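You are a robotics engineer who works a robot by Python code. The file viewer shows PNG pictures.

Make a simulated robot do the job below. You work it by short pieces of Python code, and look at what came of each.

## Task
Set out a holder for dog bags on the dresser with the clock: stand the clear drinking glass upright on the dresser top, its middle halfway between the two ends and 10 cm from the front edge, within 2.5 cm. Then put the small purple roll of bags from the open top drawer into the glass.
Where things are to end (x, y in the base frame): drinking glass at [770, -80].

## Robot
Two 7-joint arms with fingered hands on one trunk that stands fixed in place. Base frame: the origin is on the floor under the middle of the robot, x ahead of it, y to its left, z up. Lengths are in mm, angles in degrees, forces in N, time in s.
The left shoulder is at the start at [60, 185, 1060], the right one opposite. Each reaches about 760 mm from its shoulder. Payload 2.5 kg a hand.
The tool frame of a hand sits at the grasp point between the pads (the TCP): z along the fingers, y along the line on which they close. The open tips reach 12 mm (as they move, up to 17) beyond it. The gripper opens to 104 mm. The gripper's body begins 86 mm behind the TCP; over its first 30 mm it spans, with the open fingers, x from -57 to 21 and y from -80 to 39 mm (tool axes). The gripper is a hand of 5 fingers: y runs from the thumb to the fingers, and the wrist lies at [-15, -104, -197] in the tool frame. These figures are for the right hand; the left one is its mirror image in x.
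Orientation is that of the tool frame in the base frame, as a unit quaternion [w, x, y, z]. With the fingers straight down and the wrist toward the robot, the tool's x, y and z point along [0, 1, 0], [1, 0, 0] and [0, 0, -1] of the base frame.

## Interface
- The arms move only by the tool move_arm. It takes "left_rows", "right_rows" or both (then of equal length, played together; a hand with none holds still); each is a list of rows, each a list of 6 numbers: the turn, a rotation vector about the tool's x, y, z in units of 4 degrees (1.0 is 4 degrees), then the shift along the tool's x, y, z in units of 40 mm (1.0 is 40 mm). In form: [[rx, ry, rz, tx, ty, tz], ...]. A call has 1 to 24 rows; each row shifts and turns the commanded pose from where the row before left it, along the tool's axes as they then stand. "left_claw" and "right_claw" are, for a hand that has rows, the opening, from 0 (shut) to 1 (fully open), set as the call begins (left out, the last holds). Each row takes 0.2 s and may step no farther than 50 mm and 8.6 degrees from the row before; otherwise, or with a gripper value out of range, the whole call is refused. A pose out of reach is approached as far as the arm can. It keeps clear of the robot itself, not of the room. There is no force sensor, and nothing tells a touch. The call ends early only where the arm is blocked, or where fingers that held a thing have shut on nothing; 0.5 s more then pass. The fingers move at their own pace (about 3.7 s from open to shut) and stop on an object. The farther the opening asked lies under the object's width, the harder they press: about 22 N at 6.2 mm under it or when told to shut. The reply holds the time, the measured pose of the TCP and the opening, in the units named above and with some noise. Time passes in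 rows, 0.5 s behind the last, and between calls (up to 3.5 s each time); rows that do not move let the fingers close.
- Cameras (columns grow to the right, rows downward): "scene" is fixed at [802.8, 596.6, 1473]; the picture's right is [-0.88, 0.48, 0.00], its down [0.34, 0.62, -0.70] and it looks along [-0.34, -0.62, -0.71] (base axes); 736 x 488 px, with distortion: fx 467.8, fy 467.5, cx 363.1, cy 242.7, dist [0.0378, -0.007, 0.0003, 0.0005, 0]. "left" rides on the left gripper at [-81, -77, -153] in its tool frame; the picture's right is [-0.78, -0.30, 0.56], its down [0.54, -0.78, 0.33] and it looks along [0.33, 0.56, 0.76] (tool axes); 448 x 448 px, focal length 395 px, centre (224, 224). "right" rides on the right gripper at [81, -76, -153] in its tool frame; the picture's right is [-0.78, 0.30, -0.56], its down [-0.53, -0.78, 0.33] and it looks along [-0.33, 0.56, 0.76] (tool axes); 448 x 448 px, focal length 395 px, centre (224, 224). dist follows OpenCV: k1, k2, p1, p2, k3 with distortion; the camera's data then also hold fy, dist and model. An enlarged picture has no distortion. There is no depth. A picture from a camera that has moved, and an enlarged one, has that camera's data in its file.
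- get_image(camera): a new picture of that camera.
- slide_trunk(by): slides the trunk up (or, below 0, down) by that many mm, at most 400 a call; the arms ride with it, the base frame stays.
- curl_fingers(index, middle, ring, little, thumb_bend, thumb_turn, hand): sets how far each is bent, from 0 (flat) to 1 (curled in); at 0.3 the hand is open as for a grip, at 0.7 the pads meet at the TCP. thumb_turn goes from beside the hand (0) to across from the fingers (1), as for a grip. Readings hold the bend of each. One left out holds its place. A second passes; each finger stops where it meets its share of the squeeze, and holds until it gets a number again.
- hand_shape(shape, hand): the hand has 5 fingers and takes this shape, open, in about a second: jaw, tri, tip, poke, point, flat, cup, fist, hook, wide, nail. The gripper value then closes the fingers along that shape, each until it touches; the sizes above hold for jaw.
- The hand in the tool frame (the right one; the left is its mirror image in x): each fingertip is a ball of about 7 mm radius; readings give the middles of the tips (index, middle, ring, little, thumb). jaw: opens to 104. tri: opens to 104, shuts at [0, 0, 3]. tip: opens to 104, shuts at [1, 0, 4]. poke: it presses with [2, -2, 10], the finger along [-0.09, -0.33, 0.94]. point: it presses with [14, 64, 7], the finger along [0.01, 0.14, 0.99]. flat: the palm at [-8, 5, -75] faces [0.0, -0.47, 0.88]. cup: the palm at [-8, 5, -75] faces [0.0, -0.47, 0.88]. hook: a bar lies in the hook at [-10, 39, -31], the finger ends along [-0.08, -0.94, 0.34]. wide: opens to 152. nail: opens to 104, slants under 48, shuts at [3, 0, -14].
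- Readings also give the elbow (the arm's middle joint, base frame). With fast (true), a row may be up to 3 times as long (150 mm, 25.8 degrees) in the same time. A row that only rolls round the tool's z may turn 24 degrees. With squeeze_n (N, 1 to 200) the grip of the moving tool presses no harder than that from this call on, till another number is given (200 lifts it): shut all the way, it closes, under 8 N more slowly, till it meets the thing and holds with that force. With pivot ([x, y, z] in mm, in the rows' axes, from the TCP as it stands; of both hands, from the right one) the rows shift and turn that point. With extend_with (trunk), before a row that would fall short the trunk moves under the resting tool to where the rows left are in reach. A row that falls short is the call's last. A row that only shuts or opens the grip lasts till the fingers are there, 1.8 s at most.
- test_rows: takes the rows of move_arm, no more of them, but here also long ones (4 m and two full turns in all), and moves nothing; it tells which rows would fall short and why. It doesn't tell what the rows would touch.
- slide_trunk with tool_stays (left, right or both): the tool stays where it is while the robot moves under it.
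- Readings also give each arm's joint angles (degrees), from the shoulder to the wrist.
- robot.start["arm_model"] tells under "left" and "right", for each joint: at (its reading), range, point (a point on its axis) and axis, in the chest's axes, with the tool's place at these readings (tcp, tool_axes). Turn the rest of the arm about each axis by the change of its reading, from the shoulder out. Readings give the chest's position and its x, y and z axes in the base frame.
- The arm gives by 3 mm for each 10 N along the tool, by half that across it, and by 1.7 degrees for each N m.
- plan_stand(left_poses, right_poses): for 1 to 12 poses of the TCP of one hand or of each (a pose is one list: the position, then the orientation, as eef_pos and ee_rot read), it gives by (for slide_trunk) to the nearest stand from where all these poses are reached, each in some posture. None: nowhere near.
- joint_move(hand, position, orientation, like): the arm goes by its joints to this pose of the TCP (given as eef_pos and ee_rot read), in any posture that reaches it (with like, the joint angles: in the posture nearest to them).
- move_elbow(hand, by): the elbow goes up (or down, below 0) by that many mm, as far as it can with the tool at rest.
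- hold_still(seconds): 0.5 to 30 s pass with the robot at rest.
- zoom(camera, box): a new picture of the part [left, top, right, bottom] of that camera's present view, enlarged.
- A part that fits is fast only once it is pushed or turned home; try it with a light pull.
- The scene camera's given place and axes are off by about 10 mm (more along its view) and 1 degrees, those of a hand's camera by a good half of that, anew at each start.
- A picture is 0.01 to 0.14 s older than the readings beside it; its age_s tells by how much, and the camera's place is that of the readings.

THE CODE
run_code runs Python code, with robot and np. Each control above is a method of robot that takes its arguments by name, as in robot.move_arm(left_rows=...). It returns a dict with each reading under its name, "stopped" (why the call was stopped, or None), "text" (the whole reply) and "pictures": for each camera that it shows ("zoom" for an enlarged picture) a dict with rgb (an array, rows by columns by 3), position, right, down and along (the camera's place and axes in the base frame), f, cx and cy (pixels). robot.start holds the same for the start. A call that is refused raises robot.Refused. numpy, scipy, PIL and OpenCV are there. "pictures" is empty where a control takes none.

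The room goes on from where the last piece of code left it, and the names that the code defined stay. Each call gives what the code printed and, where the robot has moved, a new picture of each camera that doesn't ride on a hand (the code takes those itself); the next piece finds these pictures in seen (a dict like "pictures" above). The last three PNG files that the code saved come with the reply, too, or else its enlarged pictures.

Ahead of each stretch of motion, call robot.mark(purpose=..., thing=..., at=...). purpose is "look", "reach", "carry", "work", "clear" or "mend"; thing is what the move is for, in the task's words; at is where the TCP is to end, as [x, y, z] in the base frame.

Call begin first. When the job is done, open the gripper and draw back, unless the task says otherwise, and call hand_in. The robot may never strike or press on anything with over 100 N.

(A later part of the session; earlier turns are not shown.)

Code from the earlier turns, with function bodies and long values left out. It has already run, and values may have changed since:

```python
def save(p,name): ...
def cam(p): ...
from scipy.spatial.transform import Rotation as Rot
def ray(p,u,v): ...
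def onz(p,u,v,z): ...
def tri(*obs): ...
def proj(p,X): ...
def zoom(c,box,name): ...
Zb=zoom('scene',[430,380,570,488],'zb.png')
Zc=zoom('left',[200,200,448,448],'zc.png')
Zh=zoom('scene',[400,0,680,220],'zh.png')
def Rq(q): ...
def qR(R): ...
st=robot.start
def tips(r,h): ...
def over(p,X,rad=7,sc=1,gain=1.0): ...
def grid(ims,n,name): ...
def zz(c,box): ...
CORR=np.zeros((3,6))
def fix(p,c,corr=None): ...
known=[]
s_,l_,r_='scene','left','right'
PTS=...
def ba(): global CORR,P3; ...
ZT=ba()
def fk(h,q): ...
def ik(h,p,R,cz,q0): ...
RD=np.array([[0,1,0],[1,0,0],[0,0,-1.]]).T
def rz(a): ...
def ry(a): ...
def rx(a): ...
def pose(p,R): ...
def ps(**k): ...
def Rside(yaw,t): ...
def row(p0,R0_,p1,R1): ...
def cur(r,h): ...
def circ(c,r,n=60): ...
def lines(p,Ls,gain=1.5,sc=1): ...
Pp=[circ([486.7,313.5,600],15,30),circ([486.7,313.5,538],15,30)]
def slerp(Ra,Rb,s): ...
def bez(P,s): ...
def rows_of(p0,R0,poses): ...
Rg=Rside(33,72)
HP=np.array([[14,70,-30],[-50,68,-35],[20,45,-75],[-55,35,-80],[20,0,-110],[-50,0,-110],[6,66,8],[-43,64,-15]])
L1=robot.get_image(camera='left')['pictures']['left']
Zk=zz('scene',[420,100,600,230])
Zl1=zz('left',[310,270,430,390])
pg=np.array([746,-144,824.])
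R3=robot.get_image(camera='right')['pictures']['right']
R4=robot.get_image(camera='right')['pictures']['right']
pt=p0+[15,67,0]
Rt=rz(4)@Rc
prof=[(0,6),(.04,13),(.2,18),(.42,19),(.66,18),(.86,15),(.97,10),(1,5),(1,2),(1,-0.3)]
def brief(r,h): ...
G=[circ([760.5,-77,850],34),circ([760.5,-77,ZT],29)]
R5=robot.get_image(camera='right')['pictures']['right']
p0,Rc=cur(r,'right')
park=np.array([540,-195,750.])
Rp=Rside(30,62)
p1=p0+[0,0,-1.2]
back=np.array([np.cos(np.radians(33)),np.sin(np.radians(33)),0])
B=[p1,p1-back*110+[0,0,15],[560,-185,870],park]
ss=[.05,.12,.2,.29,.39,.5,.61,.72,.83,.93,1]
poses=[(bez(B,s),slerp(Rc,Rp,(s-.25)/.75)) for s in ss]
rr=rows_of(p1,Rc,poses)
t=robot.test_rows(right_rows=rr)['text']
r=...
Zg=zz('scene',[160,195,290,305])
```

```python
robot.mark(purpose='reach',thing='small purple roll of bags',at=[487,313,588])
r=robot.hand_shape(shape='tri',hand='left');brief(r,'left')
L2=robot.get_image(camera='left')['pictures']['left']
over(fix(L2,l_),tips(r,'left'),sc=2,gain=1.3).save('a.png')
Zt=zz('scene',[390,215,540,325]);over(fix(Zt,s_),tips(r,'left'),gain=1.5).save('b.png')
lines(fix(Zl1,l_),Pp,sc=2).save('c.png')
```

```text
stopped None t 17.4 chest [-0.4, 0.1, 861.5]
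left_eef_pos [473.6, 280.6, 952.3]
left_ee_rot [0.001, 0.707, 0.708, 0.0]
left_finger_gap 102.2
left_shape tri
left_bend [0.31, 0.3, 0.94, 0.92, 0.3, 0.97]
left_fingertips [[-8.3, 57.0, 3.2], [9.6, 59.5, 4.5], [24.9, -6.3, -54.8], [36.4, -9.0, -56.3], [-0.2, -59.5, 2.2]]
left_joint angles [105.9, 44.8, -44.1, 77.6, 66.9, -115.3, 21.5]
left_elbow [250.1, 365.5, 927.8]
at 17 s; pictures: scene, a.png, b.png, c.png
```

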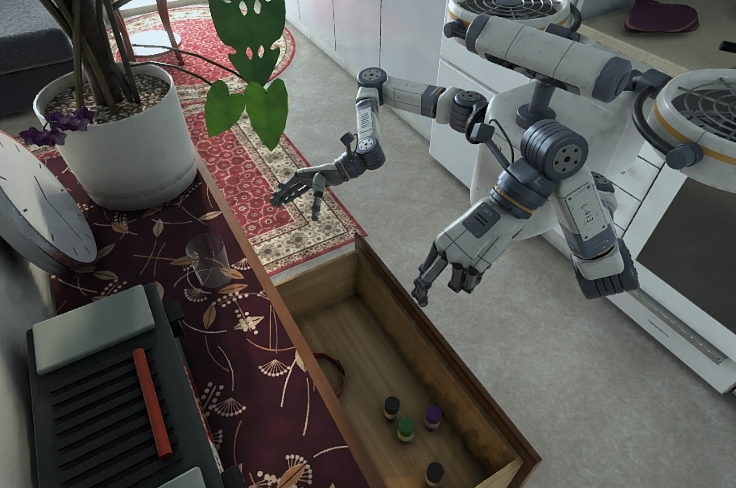

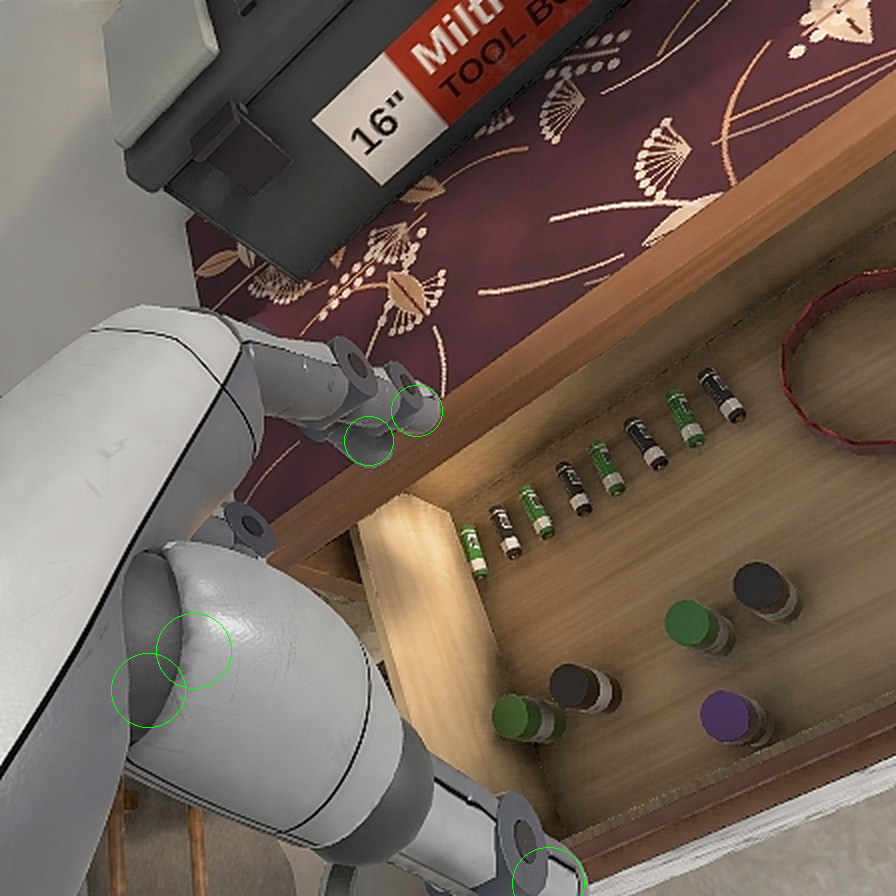

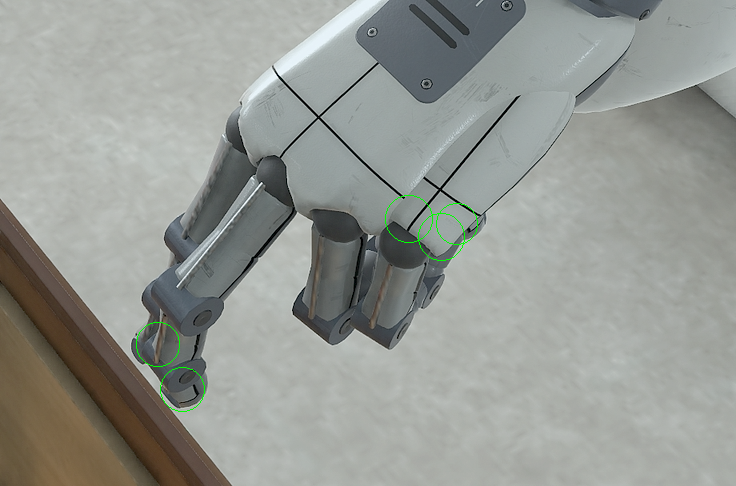

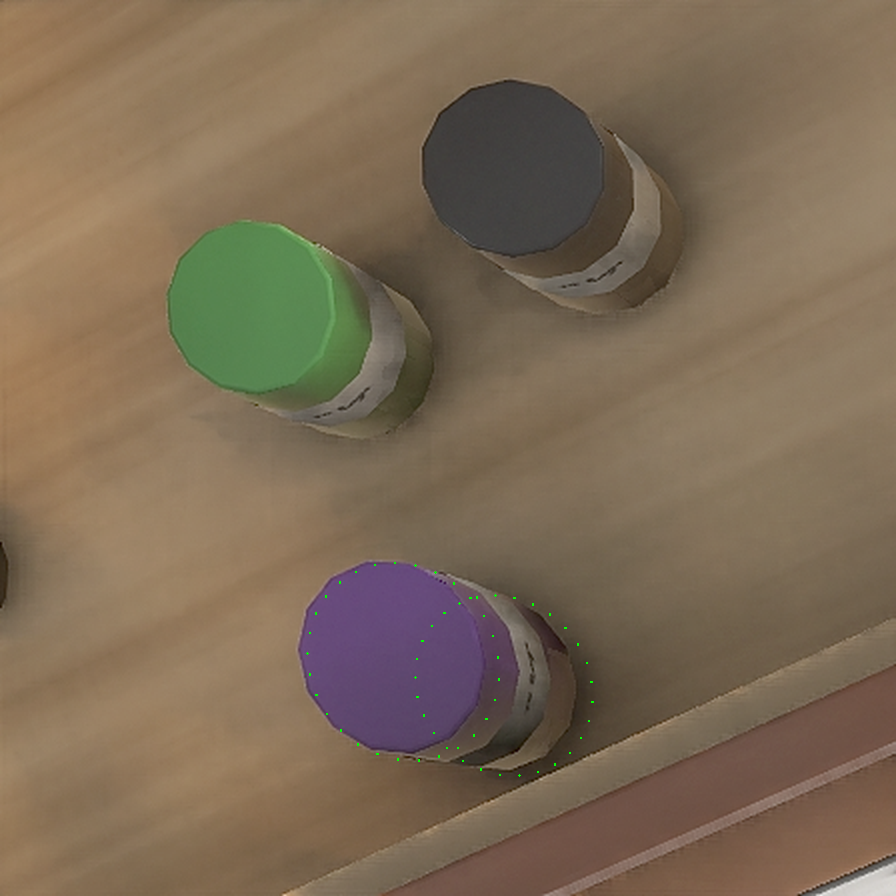

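```python
PTS['purple'].append((l_,Zl1,392/2,657/2));PTS['green'].append((l_,Zl1,252/2,307/2));PTS['black'].append((l_,Zl1,513/2,167/2));PTS['pbase'].append((l_,Zl1,493/2,685/2))
PTS['black2'].append((l_,L1,574/2,686/2));PTS['green2']=[(l_,L1,516/2,716/2),(l_,Zc,204,301)]
PTS['t6'].append((l_,L1,550/2,219/2));PTS['t7'].append((l_,L1,479/2,292/2))
T=tips(r,'left');known.append((s_,Zt,(183,386),T[1]));known.append((s_,Zt,(155,343),T[0]))
ZT=ba()
pl,Rl=cur(r,'left')
X,e=tri((fix(Zt,s_),303,309),(fix(L2,l_),250/2,527/2));print('ring PIP inner cap',Rl.T@(X-pl),e)
for uv,x in(((347,330),35),((403,333),48),((203,318),18)):
    o,d=ray(fix(Zt,s_),*uv);o=Rl.T@(o-pl);d=Rl.T@d;print(o+d*(x-o[0])/d[0])
l1=fix(L1,l_)
# wall lines: intersect planes from the left cam and scene cam, assuming lines along y
def yline(*obs):
    A=[];b=[]
    for p,u,v in obs:
        o,d=ray(p,u,v);n=np.array([d[2],-d[0]]);n/=np.linalg.norm(n);A.append(n);b.append(n@o[[0,2]])
    return np.linalg.lstsq(np.array(A),np.array(b),rcond=None)[0].round(1)
zl1=fix(Zl1,l_);zb=fix(Zb,s_)
print('inner wall top inner edge',yline((zl1,560/2,768/2),(zb,225,72)))
print('inner wall top outer edge',yline((zl1,600/2,795/2),(zb,250,75)))
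print('panel top inner',yline((zl1,700/2,828/2),(zb,300,85)))
print('panel top outer',yline((zl1,800/2,838/2),(zb,340,85)))
print('glass',onz(fix(Zg,s_),277,229,850),onz(fix(Zg,s_),327,372,ZT))
```

```text
[[ 1.95 -4.43 -1.01 -0.46  0.42  0.79]
 [ 0.02 -0.81  1.59 -0.08 -0.19  0.17]
 [ 2.06  5.32  1.66  0.01 -0.27  0.5 ]] top 757.7 cost 13.8 156
rim [ 745.6 -140.9  851. ] [1.4 1.7 1.7]
base [ 744.9 -140.6  759.4] [1.6 2.1 2.3]
purple [488.7 315.1 603.4] [1.3 1.3 3.3]
green [548.3 309.7 601.4] [1.4 1.2 3.1]
black [548.8 260.6 600.7] [1.4 1.2 3.1]
pbase [488.2 315.9 540. ] [1.4 1.4 3.9]
black2 [547.4 400.9 595.9] [1.6 1.5 3.3]
corner [452.3 470.5 690.4] [1.5 1.6 3.3]
green2 [548.1 450.3 594.3] [ 3.8  5.9 13.9]
ring PIP inner cap [ 25.01316194  28.98134818 -32.49451012] [0.8, 0.8]
[ 35.          20.10535046 -27.82957872]
[ 48.          10.35631335 -34.48972531]
[ 18.          63.19324049 -41.93431339]
inner wall top inner edge [452.6 695. ]
inner wall top outer edge [447.5 700.4]
panel top inner [438.8 711.9]
panel top outer [432.6 726.2]
glass [760.76844798 -73.15506122 850.        ] [761.22850445 -72.1853297  757.69642061]
at 17 s; pictures: none, as the robot has not moved
```

```python
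def seg(a,b,ra,rb,n=4):return [np.r_[np.array(a)+(np.array(b)-a)*s,ra+(rb-ra)*s] for s in np.linspace(0,1,n)]
def handL(gap):
    g=gap/2+7;H={}
    for nm,x in(('index',-8),('middle',9)):
        H[nm]=seg([x,g,4],[x,g+10,-12],7.5,9,3)+seg([x,g+10,-12],[x,25+g*.65,-34],9,10,3)+seg([x,25+g*.65,-34],[x,35,-64],10,11,3)
    H['ring']=seg([28,22,-30],[26,2,-37],10,10,2)+seg([28,22,-30],[28,33,-64],10,11,3)
    H['little']=seg([43,12,-35],[39,-5,-42],10,10,2)+seg([43,12,-35],[46,28,-68],10,11,3)+seg([46,28,-68],[36,-35,-105],12,17,4)
    H['thumb']=seg([0,-g,3],[0,-g-7,-20],8,11,3)+seg([0,-g-7,-20],[-5,-22-g*.4,-45],11,12,3)+seg([-5,-22-g*.4,-45],[-9,-25,-80],13,15,3)
    H['palm']=seg([-8,30,-70],[-5,-35,-108],14,18,4)
    H['wrist']=seg([15,-55,-131],[15,-104,-197],32,45,4)
    H['cam']=[[-86,-86,-165,23]]+seg([-86,-86,-165],[-10,-72,-155],8,8,5)
    return {k:np.array(v,float) for k,v in H.items()}
def dbox(P,lo,hi):
    q=np.maximum(np.array(lo)-P,P-np.array(hi));return np.linalg.norm(np.maximum(q,0),axis=1)+np.minimum(q.max(1),0)
def dcyl(P,c,rad,z0,z1):
    q=np.c_[np.hypot(P[:,0]-c[0],P[:,1]-c[1])-rad,np.maximum(z0-P[:,2],P[:,2]-z1)];return np.linalg.norm(np.maximum(q,0),axis=1)+np.minimum(q.max(1),0)
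OB={'wall':lambda P:dbox(P,[440,-70,500],[453,482,696]),'panel':lambda P:dbox(P,[422,-92,480],[444,497,727]),'side':lambda P:dbox(P,[440,469,500],[700,482,696]),'dresser':lambda P:dbox(P,[665,-690,0],[1100,525,758]),'toolbox':lambda P:dbox(P,[840,10,750],[1100,425,950])}
for n in('green','black','black2','green2'):OB[n]=(lambda c:lambda P:dcyl(P,c,15,538,603))(P3[n])
def clear(p,R,gap,top=3):
    out=[]
    for k,Sp in handL(gap).items():
        P=p+Sp[:,:3]@R.T
        for n,f in OB.items():out.append((round(float((f(P)-Sp[:,3]).min()),1),k,n))
    return sorted(out)[:top]
WL=np.array([15,-104.4,-197.2])
def Rpick(psi,t,p=0):return rz(-psi)@RD@ry(-t)@rx(-p)
pr=np.array([488.5,315.3,591.])
for psi in(55,62,70,78):
  for t,pp in((12,0),(16,0),(20,0),(24,0),(16,6),(20,6)):
    R=Rpick(psi,t,pp);p=pr-R[:,2]*3.5+[0,0,-2];w=p+R@WL
    print(psi,t,pp,'gamma',round(np.degrees(np.arccos((R@WL)[2]/223.6))),'wrist',w.round(),round(np.linalg.norm(w-[60,185,861])),clear(p,R,50))
```

```text
55 12 0 gamma 32 wrist [475. 433. 782.] 490 [(4.0, 'ring', 'green'), (6.1, 'thumb', 'wall'), (7.6, 'wrist', 'panel')]
55 16 0 gamma 34 wrist [486. 441. 778.] 504 [(1.4, 'ring', 'green'), (6.8, 'little', 'green'), (7.4, 'thumb', 'wall')]
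55 20 0 gamma 36 wrist [496. 448. 772.] 517 [(-1.3, 'ring', 'green'), (5.0, 'little', 'green'), (6.3, 'middle', 'green')]
55 24 0 gamma 39 wrist [507. 456. 766.] 531 [(-3.9, 'ring', 'green'), (3.9, 'little', 'green'), (4.4, 'middle', 'green')]
55 16 6 gamma 39 wrist [471. 456. 766.] 501 [(-1.7, 'wrist', 'panel'), (4.6, 'ring', 'green'), (5.2, 'thumb', 'wall')]
55 20 6 gamma 41 wrist [481. 463. 761.] 514 [(2.0, 'ring', 'green'), (4.4, 'wrist', 'panel'), (6.2, 'thumb', 'wall')]
62 12 0 gamma 32 wrist [489. 434. 782.] 502 [(3.6, 'ring', 'green'), (5.9, 'little', 'green'), (10.5, 'thumb', 'wall')]
62 16 0 gamma 34 wrist [501. 440. 778.] 516 [(0.9, 'ring', 'green'), (2.7, 'little', 'green'), (11.9, 'thumb', 'wall')]
62 20 0 gamma 36 wrist [513. 446. 772.] 530 [(-1.9, 'ring', 'green'), (-0.2, 'little', 'green'), (11.3, 'middle', 'black')]
62 24 0 gamma 39 wrist [524. 452. 766.] 543 [(-4.8, 'ring', 'green'), (-2.5, 'little', 'green'), (9.7, 'middle', 'green')]
62 16 6 gamma 39 wrist [489. 457. 766.] 516 [(3.4, 'ring', 'green'), (5.9, 'little', 'green'), (9.8, 'thumb', 'wall')]
62 20 6 gamma 41 wrist [499. 462. 761.] 529 [(0.6, 'ring', 'green'), (3.4, 'little', 'green'), (11.0, 'thumb', 'wall')]
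70 12 0 gamma 32 wrist [506. 433. 782.] 516 [(4.0, 'ring', 'green'), (4.7, 'little', 'green'), (14.5, 'middle', 'black')]
70 16 0 gamma 34 wrist [518. 437. 778.] 530 [(1.1, 'ring', 'green'), (1.2, 'little', 'green'), (13.1, 'middle', 'black')]
70 20 0 gamma 36 wrist [531. 442. 772.] 543 [(-2.5, 'little', 'green'), (-1.9, 'ring', 'green'), (11.8, 'middle', 'black')]
70 24 0 gamma 39 wrist [542. 446. 766.] 557 [(-6.3, 'little', 'green'), (-4.8, 'ring', 'green'), (10.5, 'middle', 'black')]
70 16 6 gamma 39 wrist [508. 455. 766.] 532 [(2.5, 'little', 'green'), (3.2, 'ring', 'green'), (15.4, 'thumb', 'wall')]
70 20 6 gamma 41 wrist [520. 459. 761.] 545 [(-1.1, 'little', 'green'), (0.2, 'ring', 'green'), (14.2, 'wrist', 'side')]
78 12 0 gamma 32 wrist [522. 429. 782.] 528 [(4.7, 'little', 'green'), (5.4, 'ring', 'green'), (17.5, 'middle', 'black')]
78 16 0 gamma 34 wrist [535. 432. 778.] 542 [(1.2, 'little', 'green'), (2.4, 'ring', 'green'), (15.8, 'middle', 'black')]
78 20 0 gamma 36 wrist [548. 435. 772.] 555 [(-2.5, 'little', 'green'), (-0.7, 'ring', 'green'), (14.2, 'middle', 'black')]
78 24 0 gamma 39 wrist [560. 437. 766.] 568 [(-6.3, 'little', 'green'), (-3.7, 'ring', 'green'), (12.7, 'middle', 'black')]
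78 16 6 gamma 39 wrist [528. 451. 766.] 546 [(2.2, 'little', 'green'), (3.7, 'ring', 'green'), (15.1, 'cam', 'panel')]
78 20 6 gamma 41 wrist [539. 454. 761.] 559 [(-1.5, 'little', 'green'), (0.6, 'ring', 'green'), (16.5, 'middle', 'black')]
at 17 s; pictures: none, as the robot has not moved
```

```python
res=[]
for psi in range(62,80,2):
  for t in range(4,15,2):
    for pp in (0,2,4):
        R=Rpick(psi,t,pp);p=pr-R[:,2]*3.5+[0,0,-1];w=p+R@WL;d=np.linalg.norm(w-[60,185,861]);c=clear(p,R,50)
        if d<518:res.append((c[0][0],psi,t,pp,round(np.degrees(np.arccos((R@WL)[2]/223.6))),round(d),c))
for x in sorted(res,reverse=True)[:8]:print(x)
GC=np.array([761,-74.])
def dglass(P):
    rr=np.hypot(P[:,0]-GC[0],P[:,1]-GC[1]);a=np.array([28,757.]);b=np.array([33,850.]);Q=np.c_[rr,P[:,2]]
    s=np.clip((Q-a)@(b-a)/((b-a)@(b-a)),0,1);return np.linalg.norm(Q-a-np.outer(s,b-a),axis=1)-1
def rollpts(top,a,Ln=62,rad=14.5):
    u=np.cross(a,[0,1,0]);u/=np.linalg.norm(u);v=np.cross(a,u);an=np.linspace(0,2*np.pi,24,endpoint=False)
    return np.array([top+a*l+rad*(u*np.cos(k)+v*np.sin(k)) for l in np.linspace(0,Ln,16) for k in an])
from scipy.optimize import minimize
def release(top,a,wd=524,m=4):
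    RP=rollpts(top,a);Hs=np.vstack(list(handL(42).values())+list(handL(28).values()))
    Rb=rz(-16)@RD@rx(-38)
    def un(x):return np.array([740,-66,878])+x[:3],Rb@Rot.from_rotvec(x[3:]/60).as_matrix()
    def cost(x):
        p,R=un(x);return (p+R@(top+a*31))[2]+0.6*np.degrees(np.arccos(-(R@a)[2]))
    def con(x):
        p,R=un(x);w=p+R@WL;c=p+R@(top+a*31)
        return np.r_[wd-np.hypot(w[0]-60,w[1]-185),dglass(p+Hs[:,:3]@R.T)-Hs[:,3]-m,dglass(p+RP@R.T)-m,9-np.linalg.norm(c[:2]-GC)]
    s=minimize(cost,np.zeros(6),constraints={'type':'ineq','fun':con},method='SLSQP',options={'maxiter':300},bounds=[(-30,30)]*3+[(-40,40)]*3);p,R=un(s.x)
    print('TCP',p.round(1),'tilt',np.degrees(np.arccos(-(R@a)[2])).round(),'com',(p+R@(top+a*31)).round(),'low',(p+RP@R.T)[:,2].min().round(),'wrist',(p+R@WL).round(),'cam',(p+R@[-86,-86,-165]).round(),s.x[3:].round(),con(s.x).min().round(1))
    return p,R
Rk=Rpick(70,10,3);pk=pr-Rk[:,2]*3.5+[0,0,-1];print(pk,clear(pk,Rk,50,5),np.linalg.norm(pk+Rk@WL-[60,185,861]))
a=Rk.T@[0,0,-1];top=Rk.T@(np.array([488.5,315.3,602])-pk)
for wd in(520,524,527):pe,Re=release(top,a,wd)
p0,Rc=cur(r,'left');q=np.array(r['left_joint angles'])
pa=np.array([505,315,690.])
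for s in np.linspace(0,1,9):
    p=bez([p0,[520,315,850],pa],s);R=slerp(Rc,Rk,s*1.15);q,e,P=ik('left',p,R,861,q);print(q.round(),round(e,1),P[3].round(),P[5].round(),clear(p,R,50,1))
q,e,P=ik('left',pk,Rk,861,q);print(q.round(),round(e,1),P[3].round(),P[5].round())
```

```text
(12.2, 78, 4, 0, 29, 501, [(12.2, 'ring', 'green'), (12.2, 'thumb', 'wall'), (12.4, 'little', 'green')])
(11.6, 78, 4, 2, 31, 504, [(11.6, 'thumb', 'wall'), (12.4, 'palm', 'wall'), (12.7, 'ring', 'green')])
(11.5, 78, 6, 4, 33, 513, [(11.5, 'little', 'green'), (11.8, 'ring', 'green'), (13.7, 'thumb', 'wall')])
(11.4, 76, 6, 4, 33, 509, [(11.4, 'ring', 'green'), (11.5, 'little', 'green'), (12.6, 'thumb', 'wall')])
(11.4, 76, 4, 0, 29, 498, [(11.4, 'thumb', 'wall'), (11.8, 'ring', 'green'), (12.3, 'palm', 'wall')])
(11.2, 78, 6, 2, 31, 510, [(11.2, 'little', 'green'), (11.2, 'ring', 'green'), (14.4, 'thumb', 'wall')])
(11.1, 74, 6, 4, 33, 505, [(11.1, 'ring', 'green'), (11.5, 'little', 'green'), (11.6, 'thumb', 'wall')])
(10.9, 78, 4, 4, 33, 506, [(10.9, 'thumb', 'wall'), (11.3, 'palm', 'wall'), (13.1, 'little', 'green')])
[489.00768317 315.67971323 593.44210338] [(7.4, 'ring', 'green'), (8.1, 'little', 'green'), (12.7, 'thumb', 'wall'), (16.6, 'middle', 'black'), (16.9, 'palm', 'wall')] 510.6308258304479
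TCP [741.6 -63.4 873.2] tilt 35.0 com [752. -72. 855.] low 822.0 wrist [548.   5. 961.] cam [ 587.  -85. 1006.] [  2. -20. -38.] -0.0
TCP [742.2 -63.9 873.1] tilt 33.0 com [752. -72. 855.] low 821.0 wrist [552.   3. 969.] cam [ 591.  -88. 1009.] [  4. -18. -37.] -0.0
TCP [742.6 -64.2 872.9] tilt 32.0 com [752. -72. 854.] low 820.0 wrist [554.   2. 974.] cam [ 594.  -90. 1011.] [  5. -17. -36.] -0.0
[ 106.   45.  -44.   78.   67. -115.   22.] 0.0 [248. 367. 929.] [ 369.  296. 1149.] [(214.3, 'thumb', 'panel')]
[ 100.   48.  -42.   76.   72. -110.   12.] 0.0 [245. 377. 910.] [ 386.  327. 1123.] [(188.2, 'thumb', 'panel')]
[  95.   50.  -40.   73.   78. -106.    0.] 0.0 [242. 383. 892.] [ 405.  355. 1094.] [(160.8, 'thumb', 'panel')]
[  90.   50.  -38.   68.   82. -103.  -12.] 0.0 [242. 384. 878.] [ 426.  380. 1063.] [(132.4, 'thumb', 'panel')]
[  86.   49.  -37.   62.   86. -103.  -25.] 0.0 [246. 382. 866.] [ 447.  402. 1030.] [(103.4, 'thumb', 'panel')]
[  84.   47.  -37.   54.   89. -104.  -39.] 0.0 [252. 375. 857.] [470. 419. 994.] [(75.2, 'thumb', 'panel')]
[  83.   44.  -38.   44.   90. -106.  -54.] 0.0 [263. 364. 852.] [493. 431. 955.] [(51.9, 'thumb', 'panel')]
[  84.   39.  -40.   30.   89. -109.  -71.] 0.0 [278. 345. 854.] [514. 439. 915.] [(43.7, 'thumb', 'wall')]
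[  77.   41.  -39.   35.   91. -105.  -71.] 0.0 [270. 353. 828.] [511. 439. 876.] [(31.3, 'thumb', 'wall')]
[ 61.  44. -37.  41.  94. -96. -76.] 0.0 [246. 363. 776.] [495. 440. 779.]
at 17 s; pictures: none, as the robot has not moved
```

```python
Rk=Rpick(72,8,3);pk=pr-Rk[:,2]*3.5+[0,0,-1]
p0,Rc=cur(r,'left');pa=pk+[5,0,42]
B=[p0,[505,312,850],[505,316,730],pa]
ss=[.05,.13,.22,.31,.40,.49,.58,.67,.76,.84,.91,.965,1]
poses=[(bez(B,s),slerp(Rc,Rk,(k+1)/9)) for k,s in enumerate(ss)]
for p,R in poses:print(p.round(),round(np.linalg.norm(p+R@WL-[60,185,861])),clear(p,R,60,2))
rr=rows_of(p0,Rc,poses)
t=robot.test_rows(left_rows=rr+[row(pa,Rk,pk,Rk)])['text'];print(t)
if t.startswith('every') and min(clear(p,R,60,1)[0][0] for p,R in poses)>12:
    robot.mark(purpose='reach',thing='small purple roll of bags',at=[float(v) for v in pk])
    r=robot.move_arm(left_rows=rr,left_claw=0.5);brief(r,'left')
    L3=robot.get_image(camera='left')['pictures']['left']
    Pp=[circ([488.5,315.3,602],14.5,30),circ([488.5,315.3,540],14.5,30)]
    lines(fix(L3,l_),Pp,sc=2,gain=1.3).save('a.png')
    Zu=zz('scene',[370,350,550,470]);lines(fix(Zu,s_),Pp).save('b.png')
```

```text
[478. 285. 937.] 439 [(198.9, 'thumb', 'panel'), (209.8, 'index', 'panel')]
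[484. 292. 912.] 441 [(173.8, 'thumb', 'panel'), (187.7, 'index', 'panel')]
[490. 298. 883.] 445 [(145.2, 'thumb', 'panel'), (162.7, 'index', 'panel')]
[494. 303. 853.] 452 [(116.7, 'thumb', 'panel'), (137.8, 'index', 'panel')]
[498. 307. 824.] 461 [(88.8, 'thumb', 'panel'), (113.6, 'index', 'panel')]
[500. 310. 794.] 472 [(62.6, 'thumb', 'panel'), (89.1, 'thumb', 'wall')]
[501. 312. 765.] 484 [(41.0, 'thumb', 'panel'), (62.1, 'thumb', 'wall')]
[501. 314. 736.] 497 [(32.1, 'thumb', 'panel'), (39.0, 'thumb', 'wall')]
[500. 315. 707.] 511 [(27.3, 'thumb', 'wall'), (33.1, 'thumb', 'panel')]
[498. 315. 683.] 509 [(23.0, 'thumb', 'wall'), (30.2, 'thumb', 'panel')]
[497. 316. 662.] 508 [(20.7, 'thumb', 'wall'), (28.5, 'thumb', 'panel')]
[495. 316. 645.] 507 [(17.9, 'thumb', 'wall'), (26.9, 'thumb', 'panel')]
[494. 316. 635.] 507 [(16.8, 'thumb', 'wall'), (25.8, 'thumb', 'panel')]
max step 30.102754978845528 turn 8.033538612930121
every row is in reach
left fingertips at the last pose, as now bent (base frame): [[500.0, 258.0, 594.0], [516.0, 262.0, 591.0], [517.0, 335.0, 643.0], [528.0, 340.0, 643.0], [470.0, 372.0, 588.0]]
stopped None t 20.5 chest [-0.4, 0.1, 861.2]
left_eef_pos [494.3, 315.8, 634.9]
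left_ee_rot [0.036, 0.985, 0.158, -0.065]
left_finger_gap 51.6
left_shape tri
left_bend [0.5, 0.5, 0.95, 0.96, 0.5, 1.0]
left_fingertips [[-9.3, 33.1, 4.3], [9.0, 33.1, 2.7], [25.5, -6.9, -54.7], [37.6, -8.2, -61.3], [-0.2, -34.8, 2.6]]
left_joint angles [68.6, 46.8, -47.3, 43.6, 101.4, -96.5, -74.7]
left_elbow [249.3, 369.3, 801.7]
left joints allow a turn about the tool's z of [10.0, -210.0]
at 21 s; pictures: scene, a.png, b.png
```

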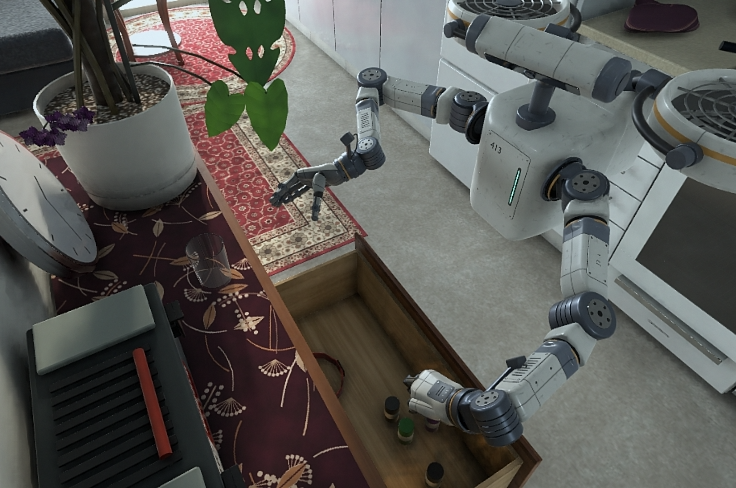

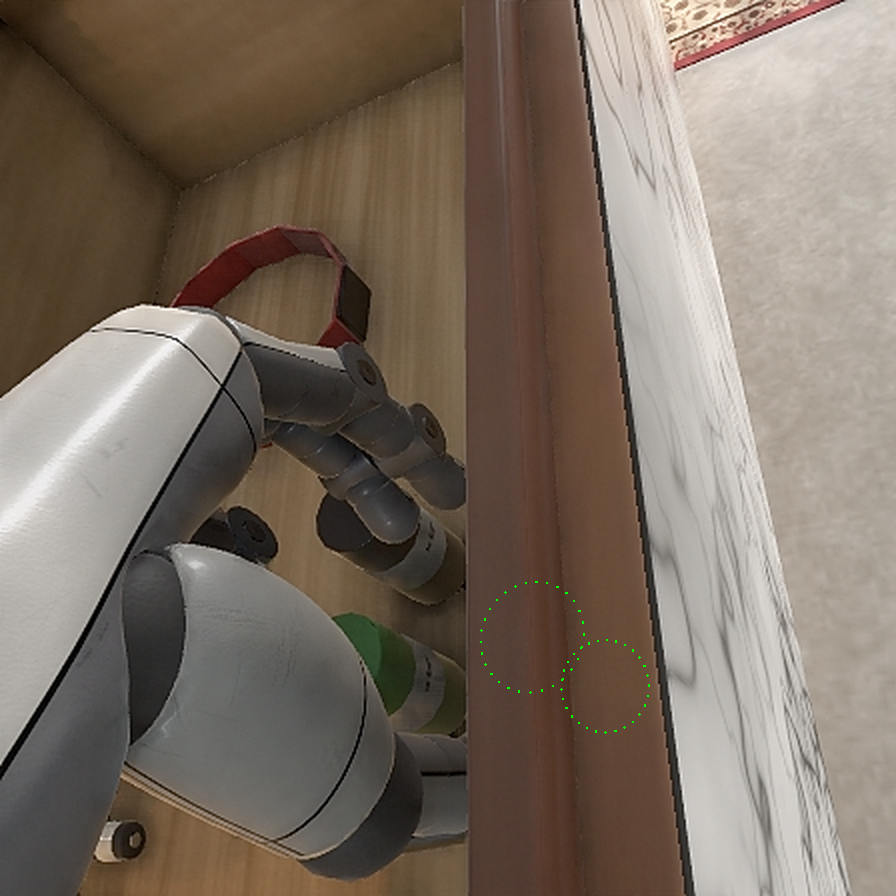

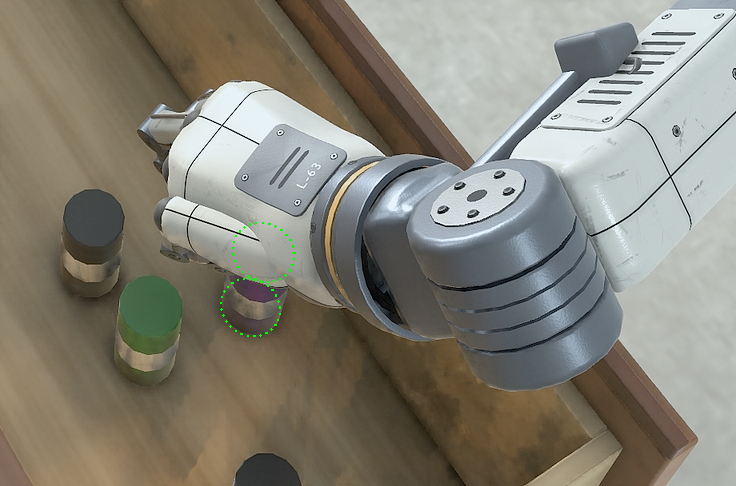

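```python
Zv=zz('left',[140,230,290,380])
C=[circ(P3[n],14.5,40) for n in('green','black')]+[circ(np.r_[P3[n][:2],540],14.5,40) for n in('green','black')]
lines(fix(Zv,l_),C,sc=2,gain=1.8).save('a.png')
l3=fix(L3,l_)
print('panel',yline((l3,466/2,600/2),(zb,290,85)),yline((l3,655/2,650/2),(zb,340,85)),yline((l3,560/2,650/2),(zb,330,85)),l3['position'])
```

```text
panel [447.4 723.4] [429.7 720.2] [436.4 727.3] [413.13850485 374.70766273 792.82772804]
at 21 s; pictures: a.png
```

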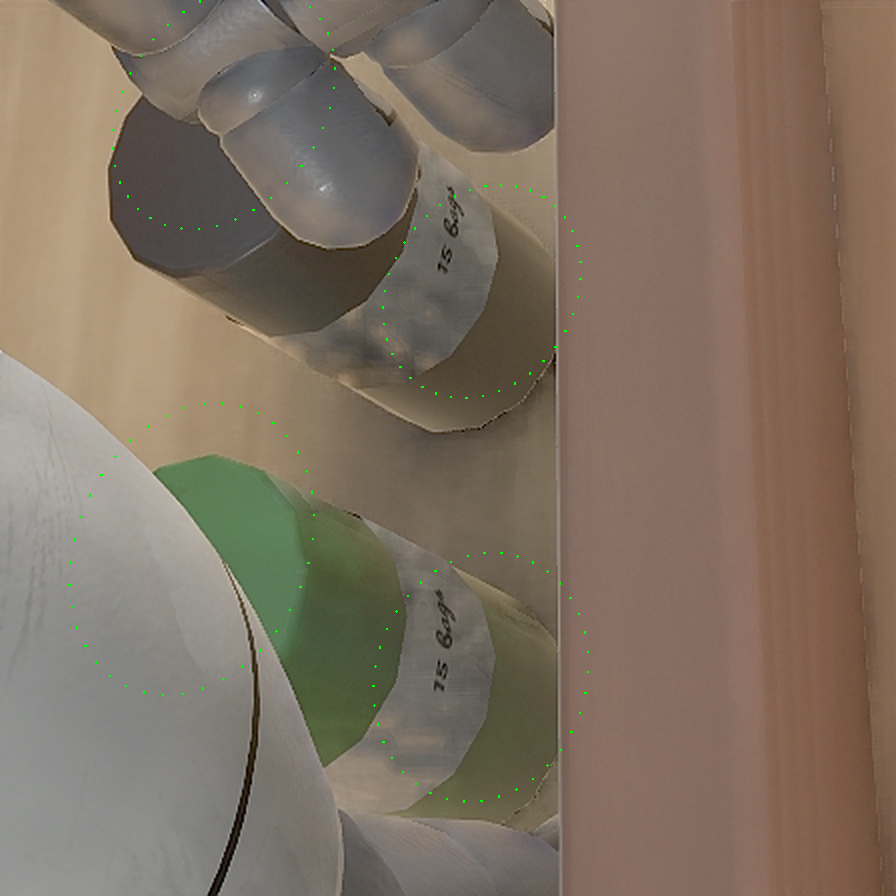

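```python
zv=fix(Zv,l_);print(proj(zv,[P3['black'],P3['green']])*2)
cb,cg=proj(zv,[P3['black'],P3['green']])
PTS['black'].append((l_,Zv,cb[0]-3,cb[1]+24));PTS['green'].append((l_,Zv,cg[0]-4,cg[1]+24.5))
T=tips(r,'left');print(proj(zv,T)*2)
known.append((l_,Zv,(332/2,162/2),T[1]));known.append((l_,Zv,(487/2,68/2),T[0]))
ZT=ba()
for n in('purple','green','black'):
    print(n,[(proj(fix(p,c),P3[n])[0]-[u,v]).round(1).tolist() for c,p,u,v in PTS[n]])
print('glass',onz(fix(Zg,s_),277,229,P3['rim'][2]),onz(fix(Zg,s_),327,372,ZT))
over(fix(Zu,s_),T).save('b.png')
```

```text
[[221.52208749 104.75617908]
 [188.99609556 545.24378647]]
[[ 515.42720022   46.3362833 ]
 [ 343.60488501  150.10741023]
 [-253.50188017  562.86319381]
 [-468.0952111   656.04613503]
 [ 689.77991824  874.25284814]]
[[ 1.91 -8.32 -4.29 -0.84  0.36  1.  ]
 [ 1.03 -1.42  2.49 -0.01 -0.38  0.28]
 [ 1.62  5.4   1.62  0.04 -0.13  0.64]] top 755.9 cost 20.2 164
rim [ 747.7 -141.9  849.8] [1.3 1.7 1.6]
base [ 747.5 -141.7  757.3] [1.4 2.  2. ]
purple [491.3 316.9 599.1] [1.  1.  2.6]
green [551.4 311.6 597.3] [1.1 0.9 2.1]
black [551.9 262.2 596.3] [1.1 1.  2. ]
pbase [491.  318.  534.9] [1.1 1.  3. ]
black2 [550.5 403.3 592.1] [1.2 1.1 2.8]
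corner [454.7 473.2 687.5] [1.3 1.1 3. ]
green2 [551.6 453.3 589.6] [ 3.6  5.9 13.9]
purple [[0.3, 0.1], [0.6, -0.3], [-0.5, -0.0]]
green [[0.1, 0.6], [0.1, -0.0], [-1.0, -0.0], [0.9, -2.3]]
black [[0.2, 0.9], [0.6, -0.5], [-1.6, 0.3], [0.9, -2.4]]
glass [763.07814486 -73.21128911 849.78201148] [764.05299102 -73.03510791 755.87141005]
at 21 s; pictures: b.png
```

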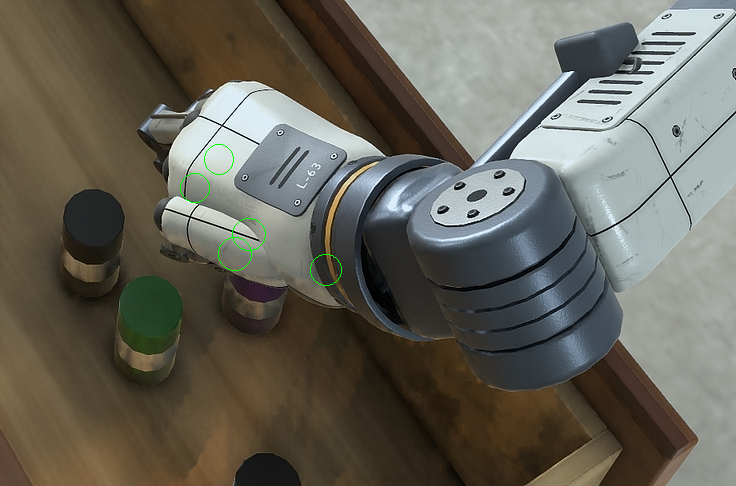

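```python
pA,RA=cur(st,'left');pB,RB=pl,Rl;pC,RC=cur(r,'left')
HPT=[[(Zh,pA,RA,329,103),(Zk,pB,RB,277,390),(Zu,pC,RC,333,157)],[(Zh,pA,RA,371,127),(Zk,pB,RB,330,434),(Zu,pC,RC,297,203)],[(Zh,pA,RA,276,155),(Zt,pB,RB,366,31),(Zu,pC,RC,280,134)],[(Zh,pA,RA,314,181),(Zt,pB,RB,426,83),(Zu,pC,RC,244,179)]]
def handres(corr):
    out=[];Xs=[]
    for ob in HPT:
        rs=[]
        for Z,p,R,u,v in ob:
            o,d=ray(fix(Z,s_,corr),u,v);rs.append((R.T@(o-p),R.T@d,R))
        A=sum(np.eye(3)-np.outer(d,d) for o,d,R in rs);b=sum((np.eye(3)-np.outer(d,d))@o for o,d,R in rs);X=np.linalg.solve(A,b);Xs.append(X)
        out.append([R@((np.eye(3)-np.outer(d,d))@(X-o)) for o,d,R in rs])
    return np.array(out),np.array(Xs)
o,X=handres(CORR);print(X.round(1));print(o.mean(0).round(1))
pr=np.array([491,317,598.])
pk=pr+[0,0,-12.5]-Rk[:,2]*3.3
for n in('green','black','black2','green2'):OB[n]=(lambda c:lambda P:dcyl(P,c,15,535,598))(P3[n])
OB['panel']=lambda P:dbox(P,[425,-92,480],[449,497,725]);OB['wall']=lambda P:dbox(P,[440,-70,500],[456,482,692])
print(pk,clear(pk,Rk,52,7),np.linalg.norm(pk+Rk@WL-[60,185,861]))
q,e,P=ik('left',pk,Rk,861,np.array(r['left_joint angles']));print(q.round(),P[3].round(),P[5].round())
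p0,Rc=cur(r,'left')
poses=[(pk+[dx,0,h],Rk) for dx,h in((1.5,38),(0,24),(0,12),(0,4),(0,0))]
rr=rows_of(p0,Rc,poses);print(robot.test_rows(left_rows=rr)['text'])
```

```text
[[   1.6  -25.3 -134.6]
 [  26.4  -25.8 -134.2]
 [   0.6    0.2 -115.9]
 [  25.3   -0.2 -115.4]]
[[ 0.3 -0.1 -0.3]
 [-0.3 -0.2  0.4]
 [ 0.3  0.1 -0.1]]
[491.38282438 317.30598381 588.7634061 ] [(9.6, 'ring', 'green'), (10.0, 'little', 'green'), (11.8, 'thumb', 'wall'), (13.8, 'cam', 'panel'), (14.3, 'palm', 'wall'), (16.2, 'wrist', 'panel'), (17.6, 'middle', 'black')] 511.2318562021909
[ 64.  46. -47.  40. 102. -93. -80.] [245. 367. 785.] [495. 439. 776.]
max step 14.080127840328721 turn 0.08602269226743463
every row is in reach
left fingertips at the last pose, as now bent (base frame): [[493.0, 283.0, 588.0], [510.0, 288.0, 587.0], [519.0, 336.0, 640.0], [531.0, 341.0, 644.0], [480.0, 349.0, 584.0]]
at 21 s; pictures: scene
```

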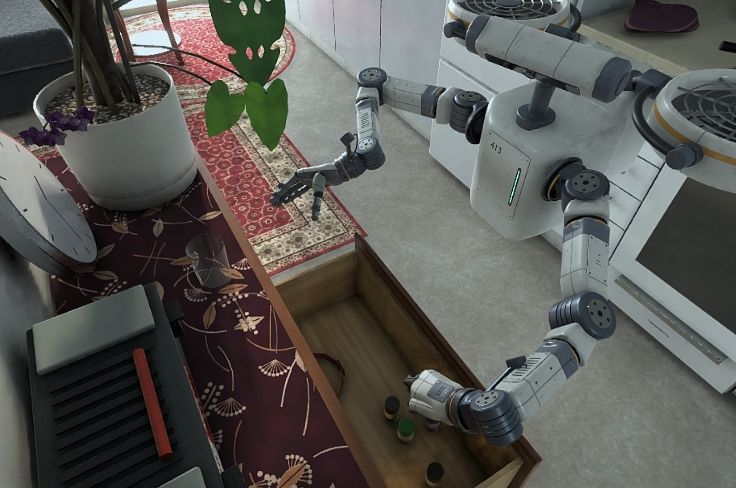

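```python
r=robot.move_arm(left_rows=rr);brief(r,'left')
Zw=zz('scene',[370,360,500,450])
if r['stopped'] is None and np.linalg.norm(np.array(r['left_eef_pos'])-pk)<3.5:
    r=robot.move_arm(left_rows=[[0]*6],left_claw=0.0,squeeze_n=9);brief(r,'left')
Zx=zz('scene',[370,360,500,450])
Pp=[circ([491,317,598],14.5,30),circ([491,317,536],14.5,30)]
grid([lines(fix(Zw,s_),Pp),lines(fix(Zx,s_),Pp)],1,'b.png')
L4=robot.get_image(camera='left')['pictures']['left'];lines(fix(L4,l_),Pp,sc=2,gain=1.3).save('a.png')
```

```text
stopped None t 21.9 chest [-0.4, 0.1, 861.2]
left_eef_pos [490.3, 317.3, 588.7]
left_ee_rot [0.035, 0.985, 0.158, -0.065]
left_finger_gap 51.6
left_shape tri
left_bend [0.5, 0.5, 0.95, 0.96, 0.5, 1.0]
left_fingertips [[-9.3, 33.1, 4.3], [9.0, 33.1, 2.7], [25.5, -6.9, -54.7], [37.6, -8.2, -61.3], [-0.2, -34.8, 2.6]]
left_joint angles [63.5, 45.5, -46.7, 40.9, 100.9, -92.8, -79.7]
left_elbow [242.9, 365.9, 786.2]
left joints allow a turn about the tool's z of [10.0, -200.0]
stopped None t 24.0 chest [-0.4, 0.1, 861.2]
left_eef_pos [490.2, 317.3, 589.2]
left_ee_rot [0.035, 0.985, 0.158, -0.065]
left_finger_gap 22.1
left_shape tri
left_bend [0.63, 0.62, 0.98, 0.99, 0.6, 1.0]
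left_fingertips [[-9.0, 16.3, 4.6], [9.0, 17.8, 4.0], [25.2, -7.0, -60.0], [35.1, -6.8, -66.2], [-0.1, -22.7, 3.6]]
left_joint angles [63.5, 45.6, -46.7, 41.0, 101.0, -92.8, -79.7]
left_elbow [242.9, 365.9, 786.2]
left joints allow a turn about the tool's z of [10.0, -200.0]
at 24 s; pictures: scene, b.png, a.png
```

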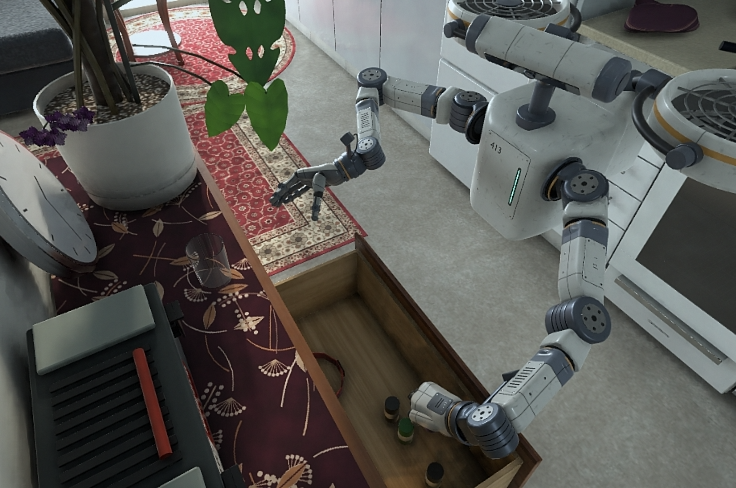

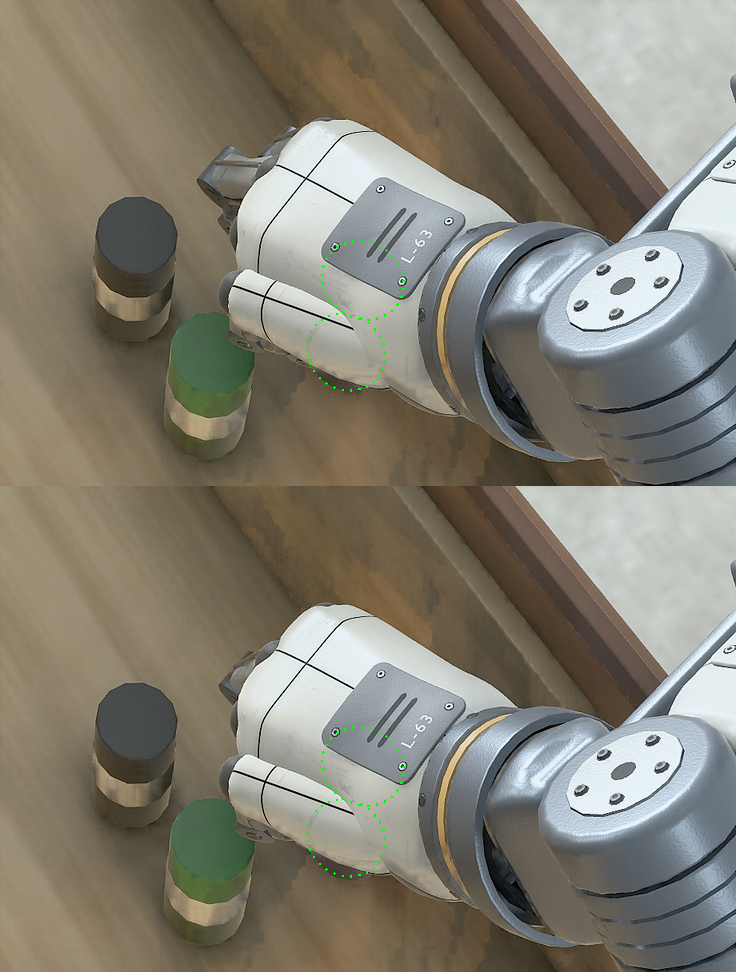

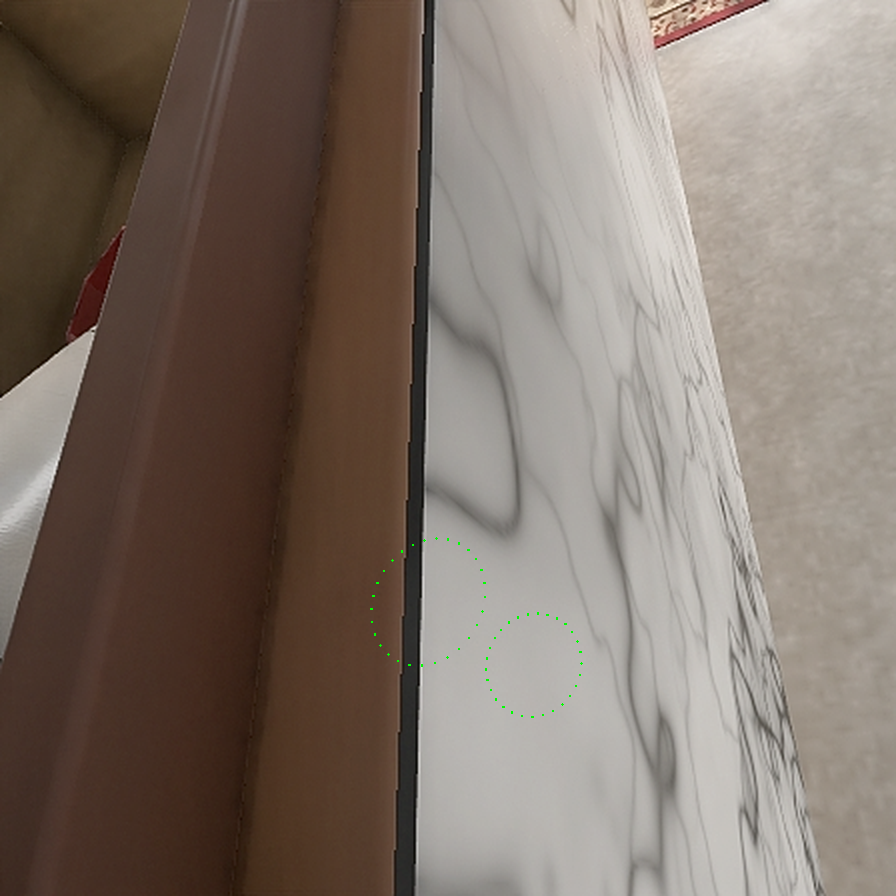

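```python
pgr,Rgr=cur(r,'left')
robot.mark(purpose='carry',thing='small purple roll of bags',at=[743,-64,874])
r=robot.slide_trunk(by=108);brief(r,'left')
p0,Rc=cur(r,'left')
a=Rgr.T@[0,0,-1];top=Rgr.T@(np.array([491,317,598])-pgr)
def rollc(p,R,top,a,Ln=62,rad=14.5):
    u=np.cross(a,[0,1,0]);u/=np.linalg.norm(u);v=np.cross(a,u);an=np.linspace(0,2*np.pi,36)
    return [p+np.array([top+a*l+rad*(u*np.cos(k)+v*np.sin(k)) for k in an])@R.T for l in(0,Ln)]
L5=robot.get_image(camera='left')['pictures']['left'];lines(fix(L5,l_),rollc(p0,Rc,top,a),sc=2,gain=1.3).save('a.png')
Zy=zz('left',[160,230,320,390]);lines(fix(Zy,l_),rollc(p0,Rc,top,a),sc=2,gain=1.6).save('b.png');print(top,a)
```

```text
stopped None t 25.9 chest [0.0, 0.1, 968.0]
left_eef_pos [490.8, 316.5, 695.7]
left_ee_rot [0.035, 0.985, 0.156, -0.065]
left_finger_gap 23.4
left_shape tri
left_bend [0.63, 0.62, 1.0, 1.0, 0.59, 1.0]
left_fingertips [[-9.0, 16.3, 4.6], [8.8, 18.1, 3.0], [24.9, -3.7, -65.7], [36.8, -6.0, -70.5], [0.1, -20.8, 3.0]]
left_joint angles [63.5, 45.6, -47.1, 41.0, 101.3, -92.6, -79.7]
left_elbow [245.9, 366.5, 890.7]
[-0.56201307  0.96251925 -8.77084363] [ 0.13902117 -0.04837909  0.98910696]
at 26 s; pictures: scene, a.png, b.png
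```

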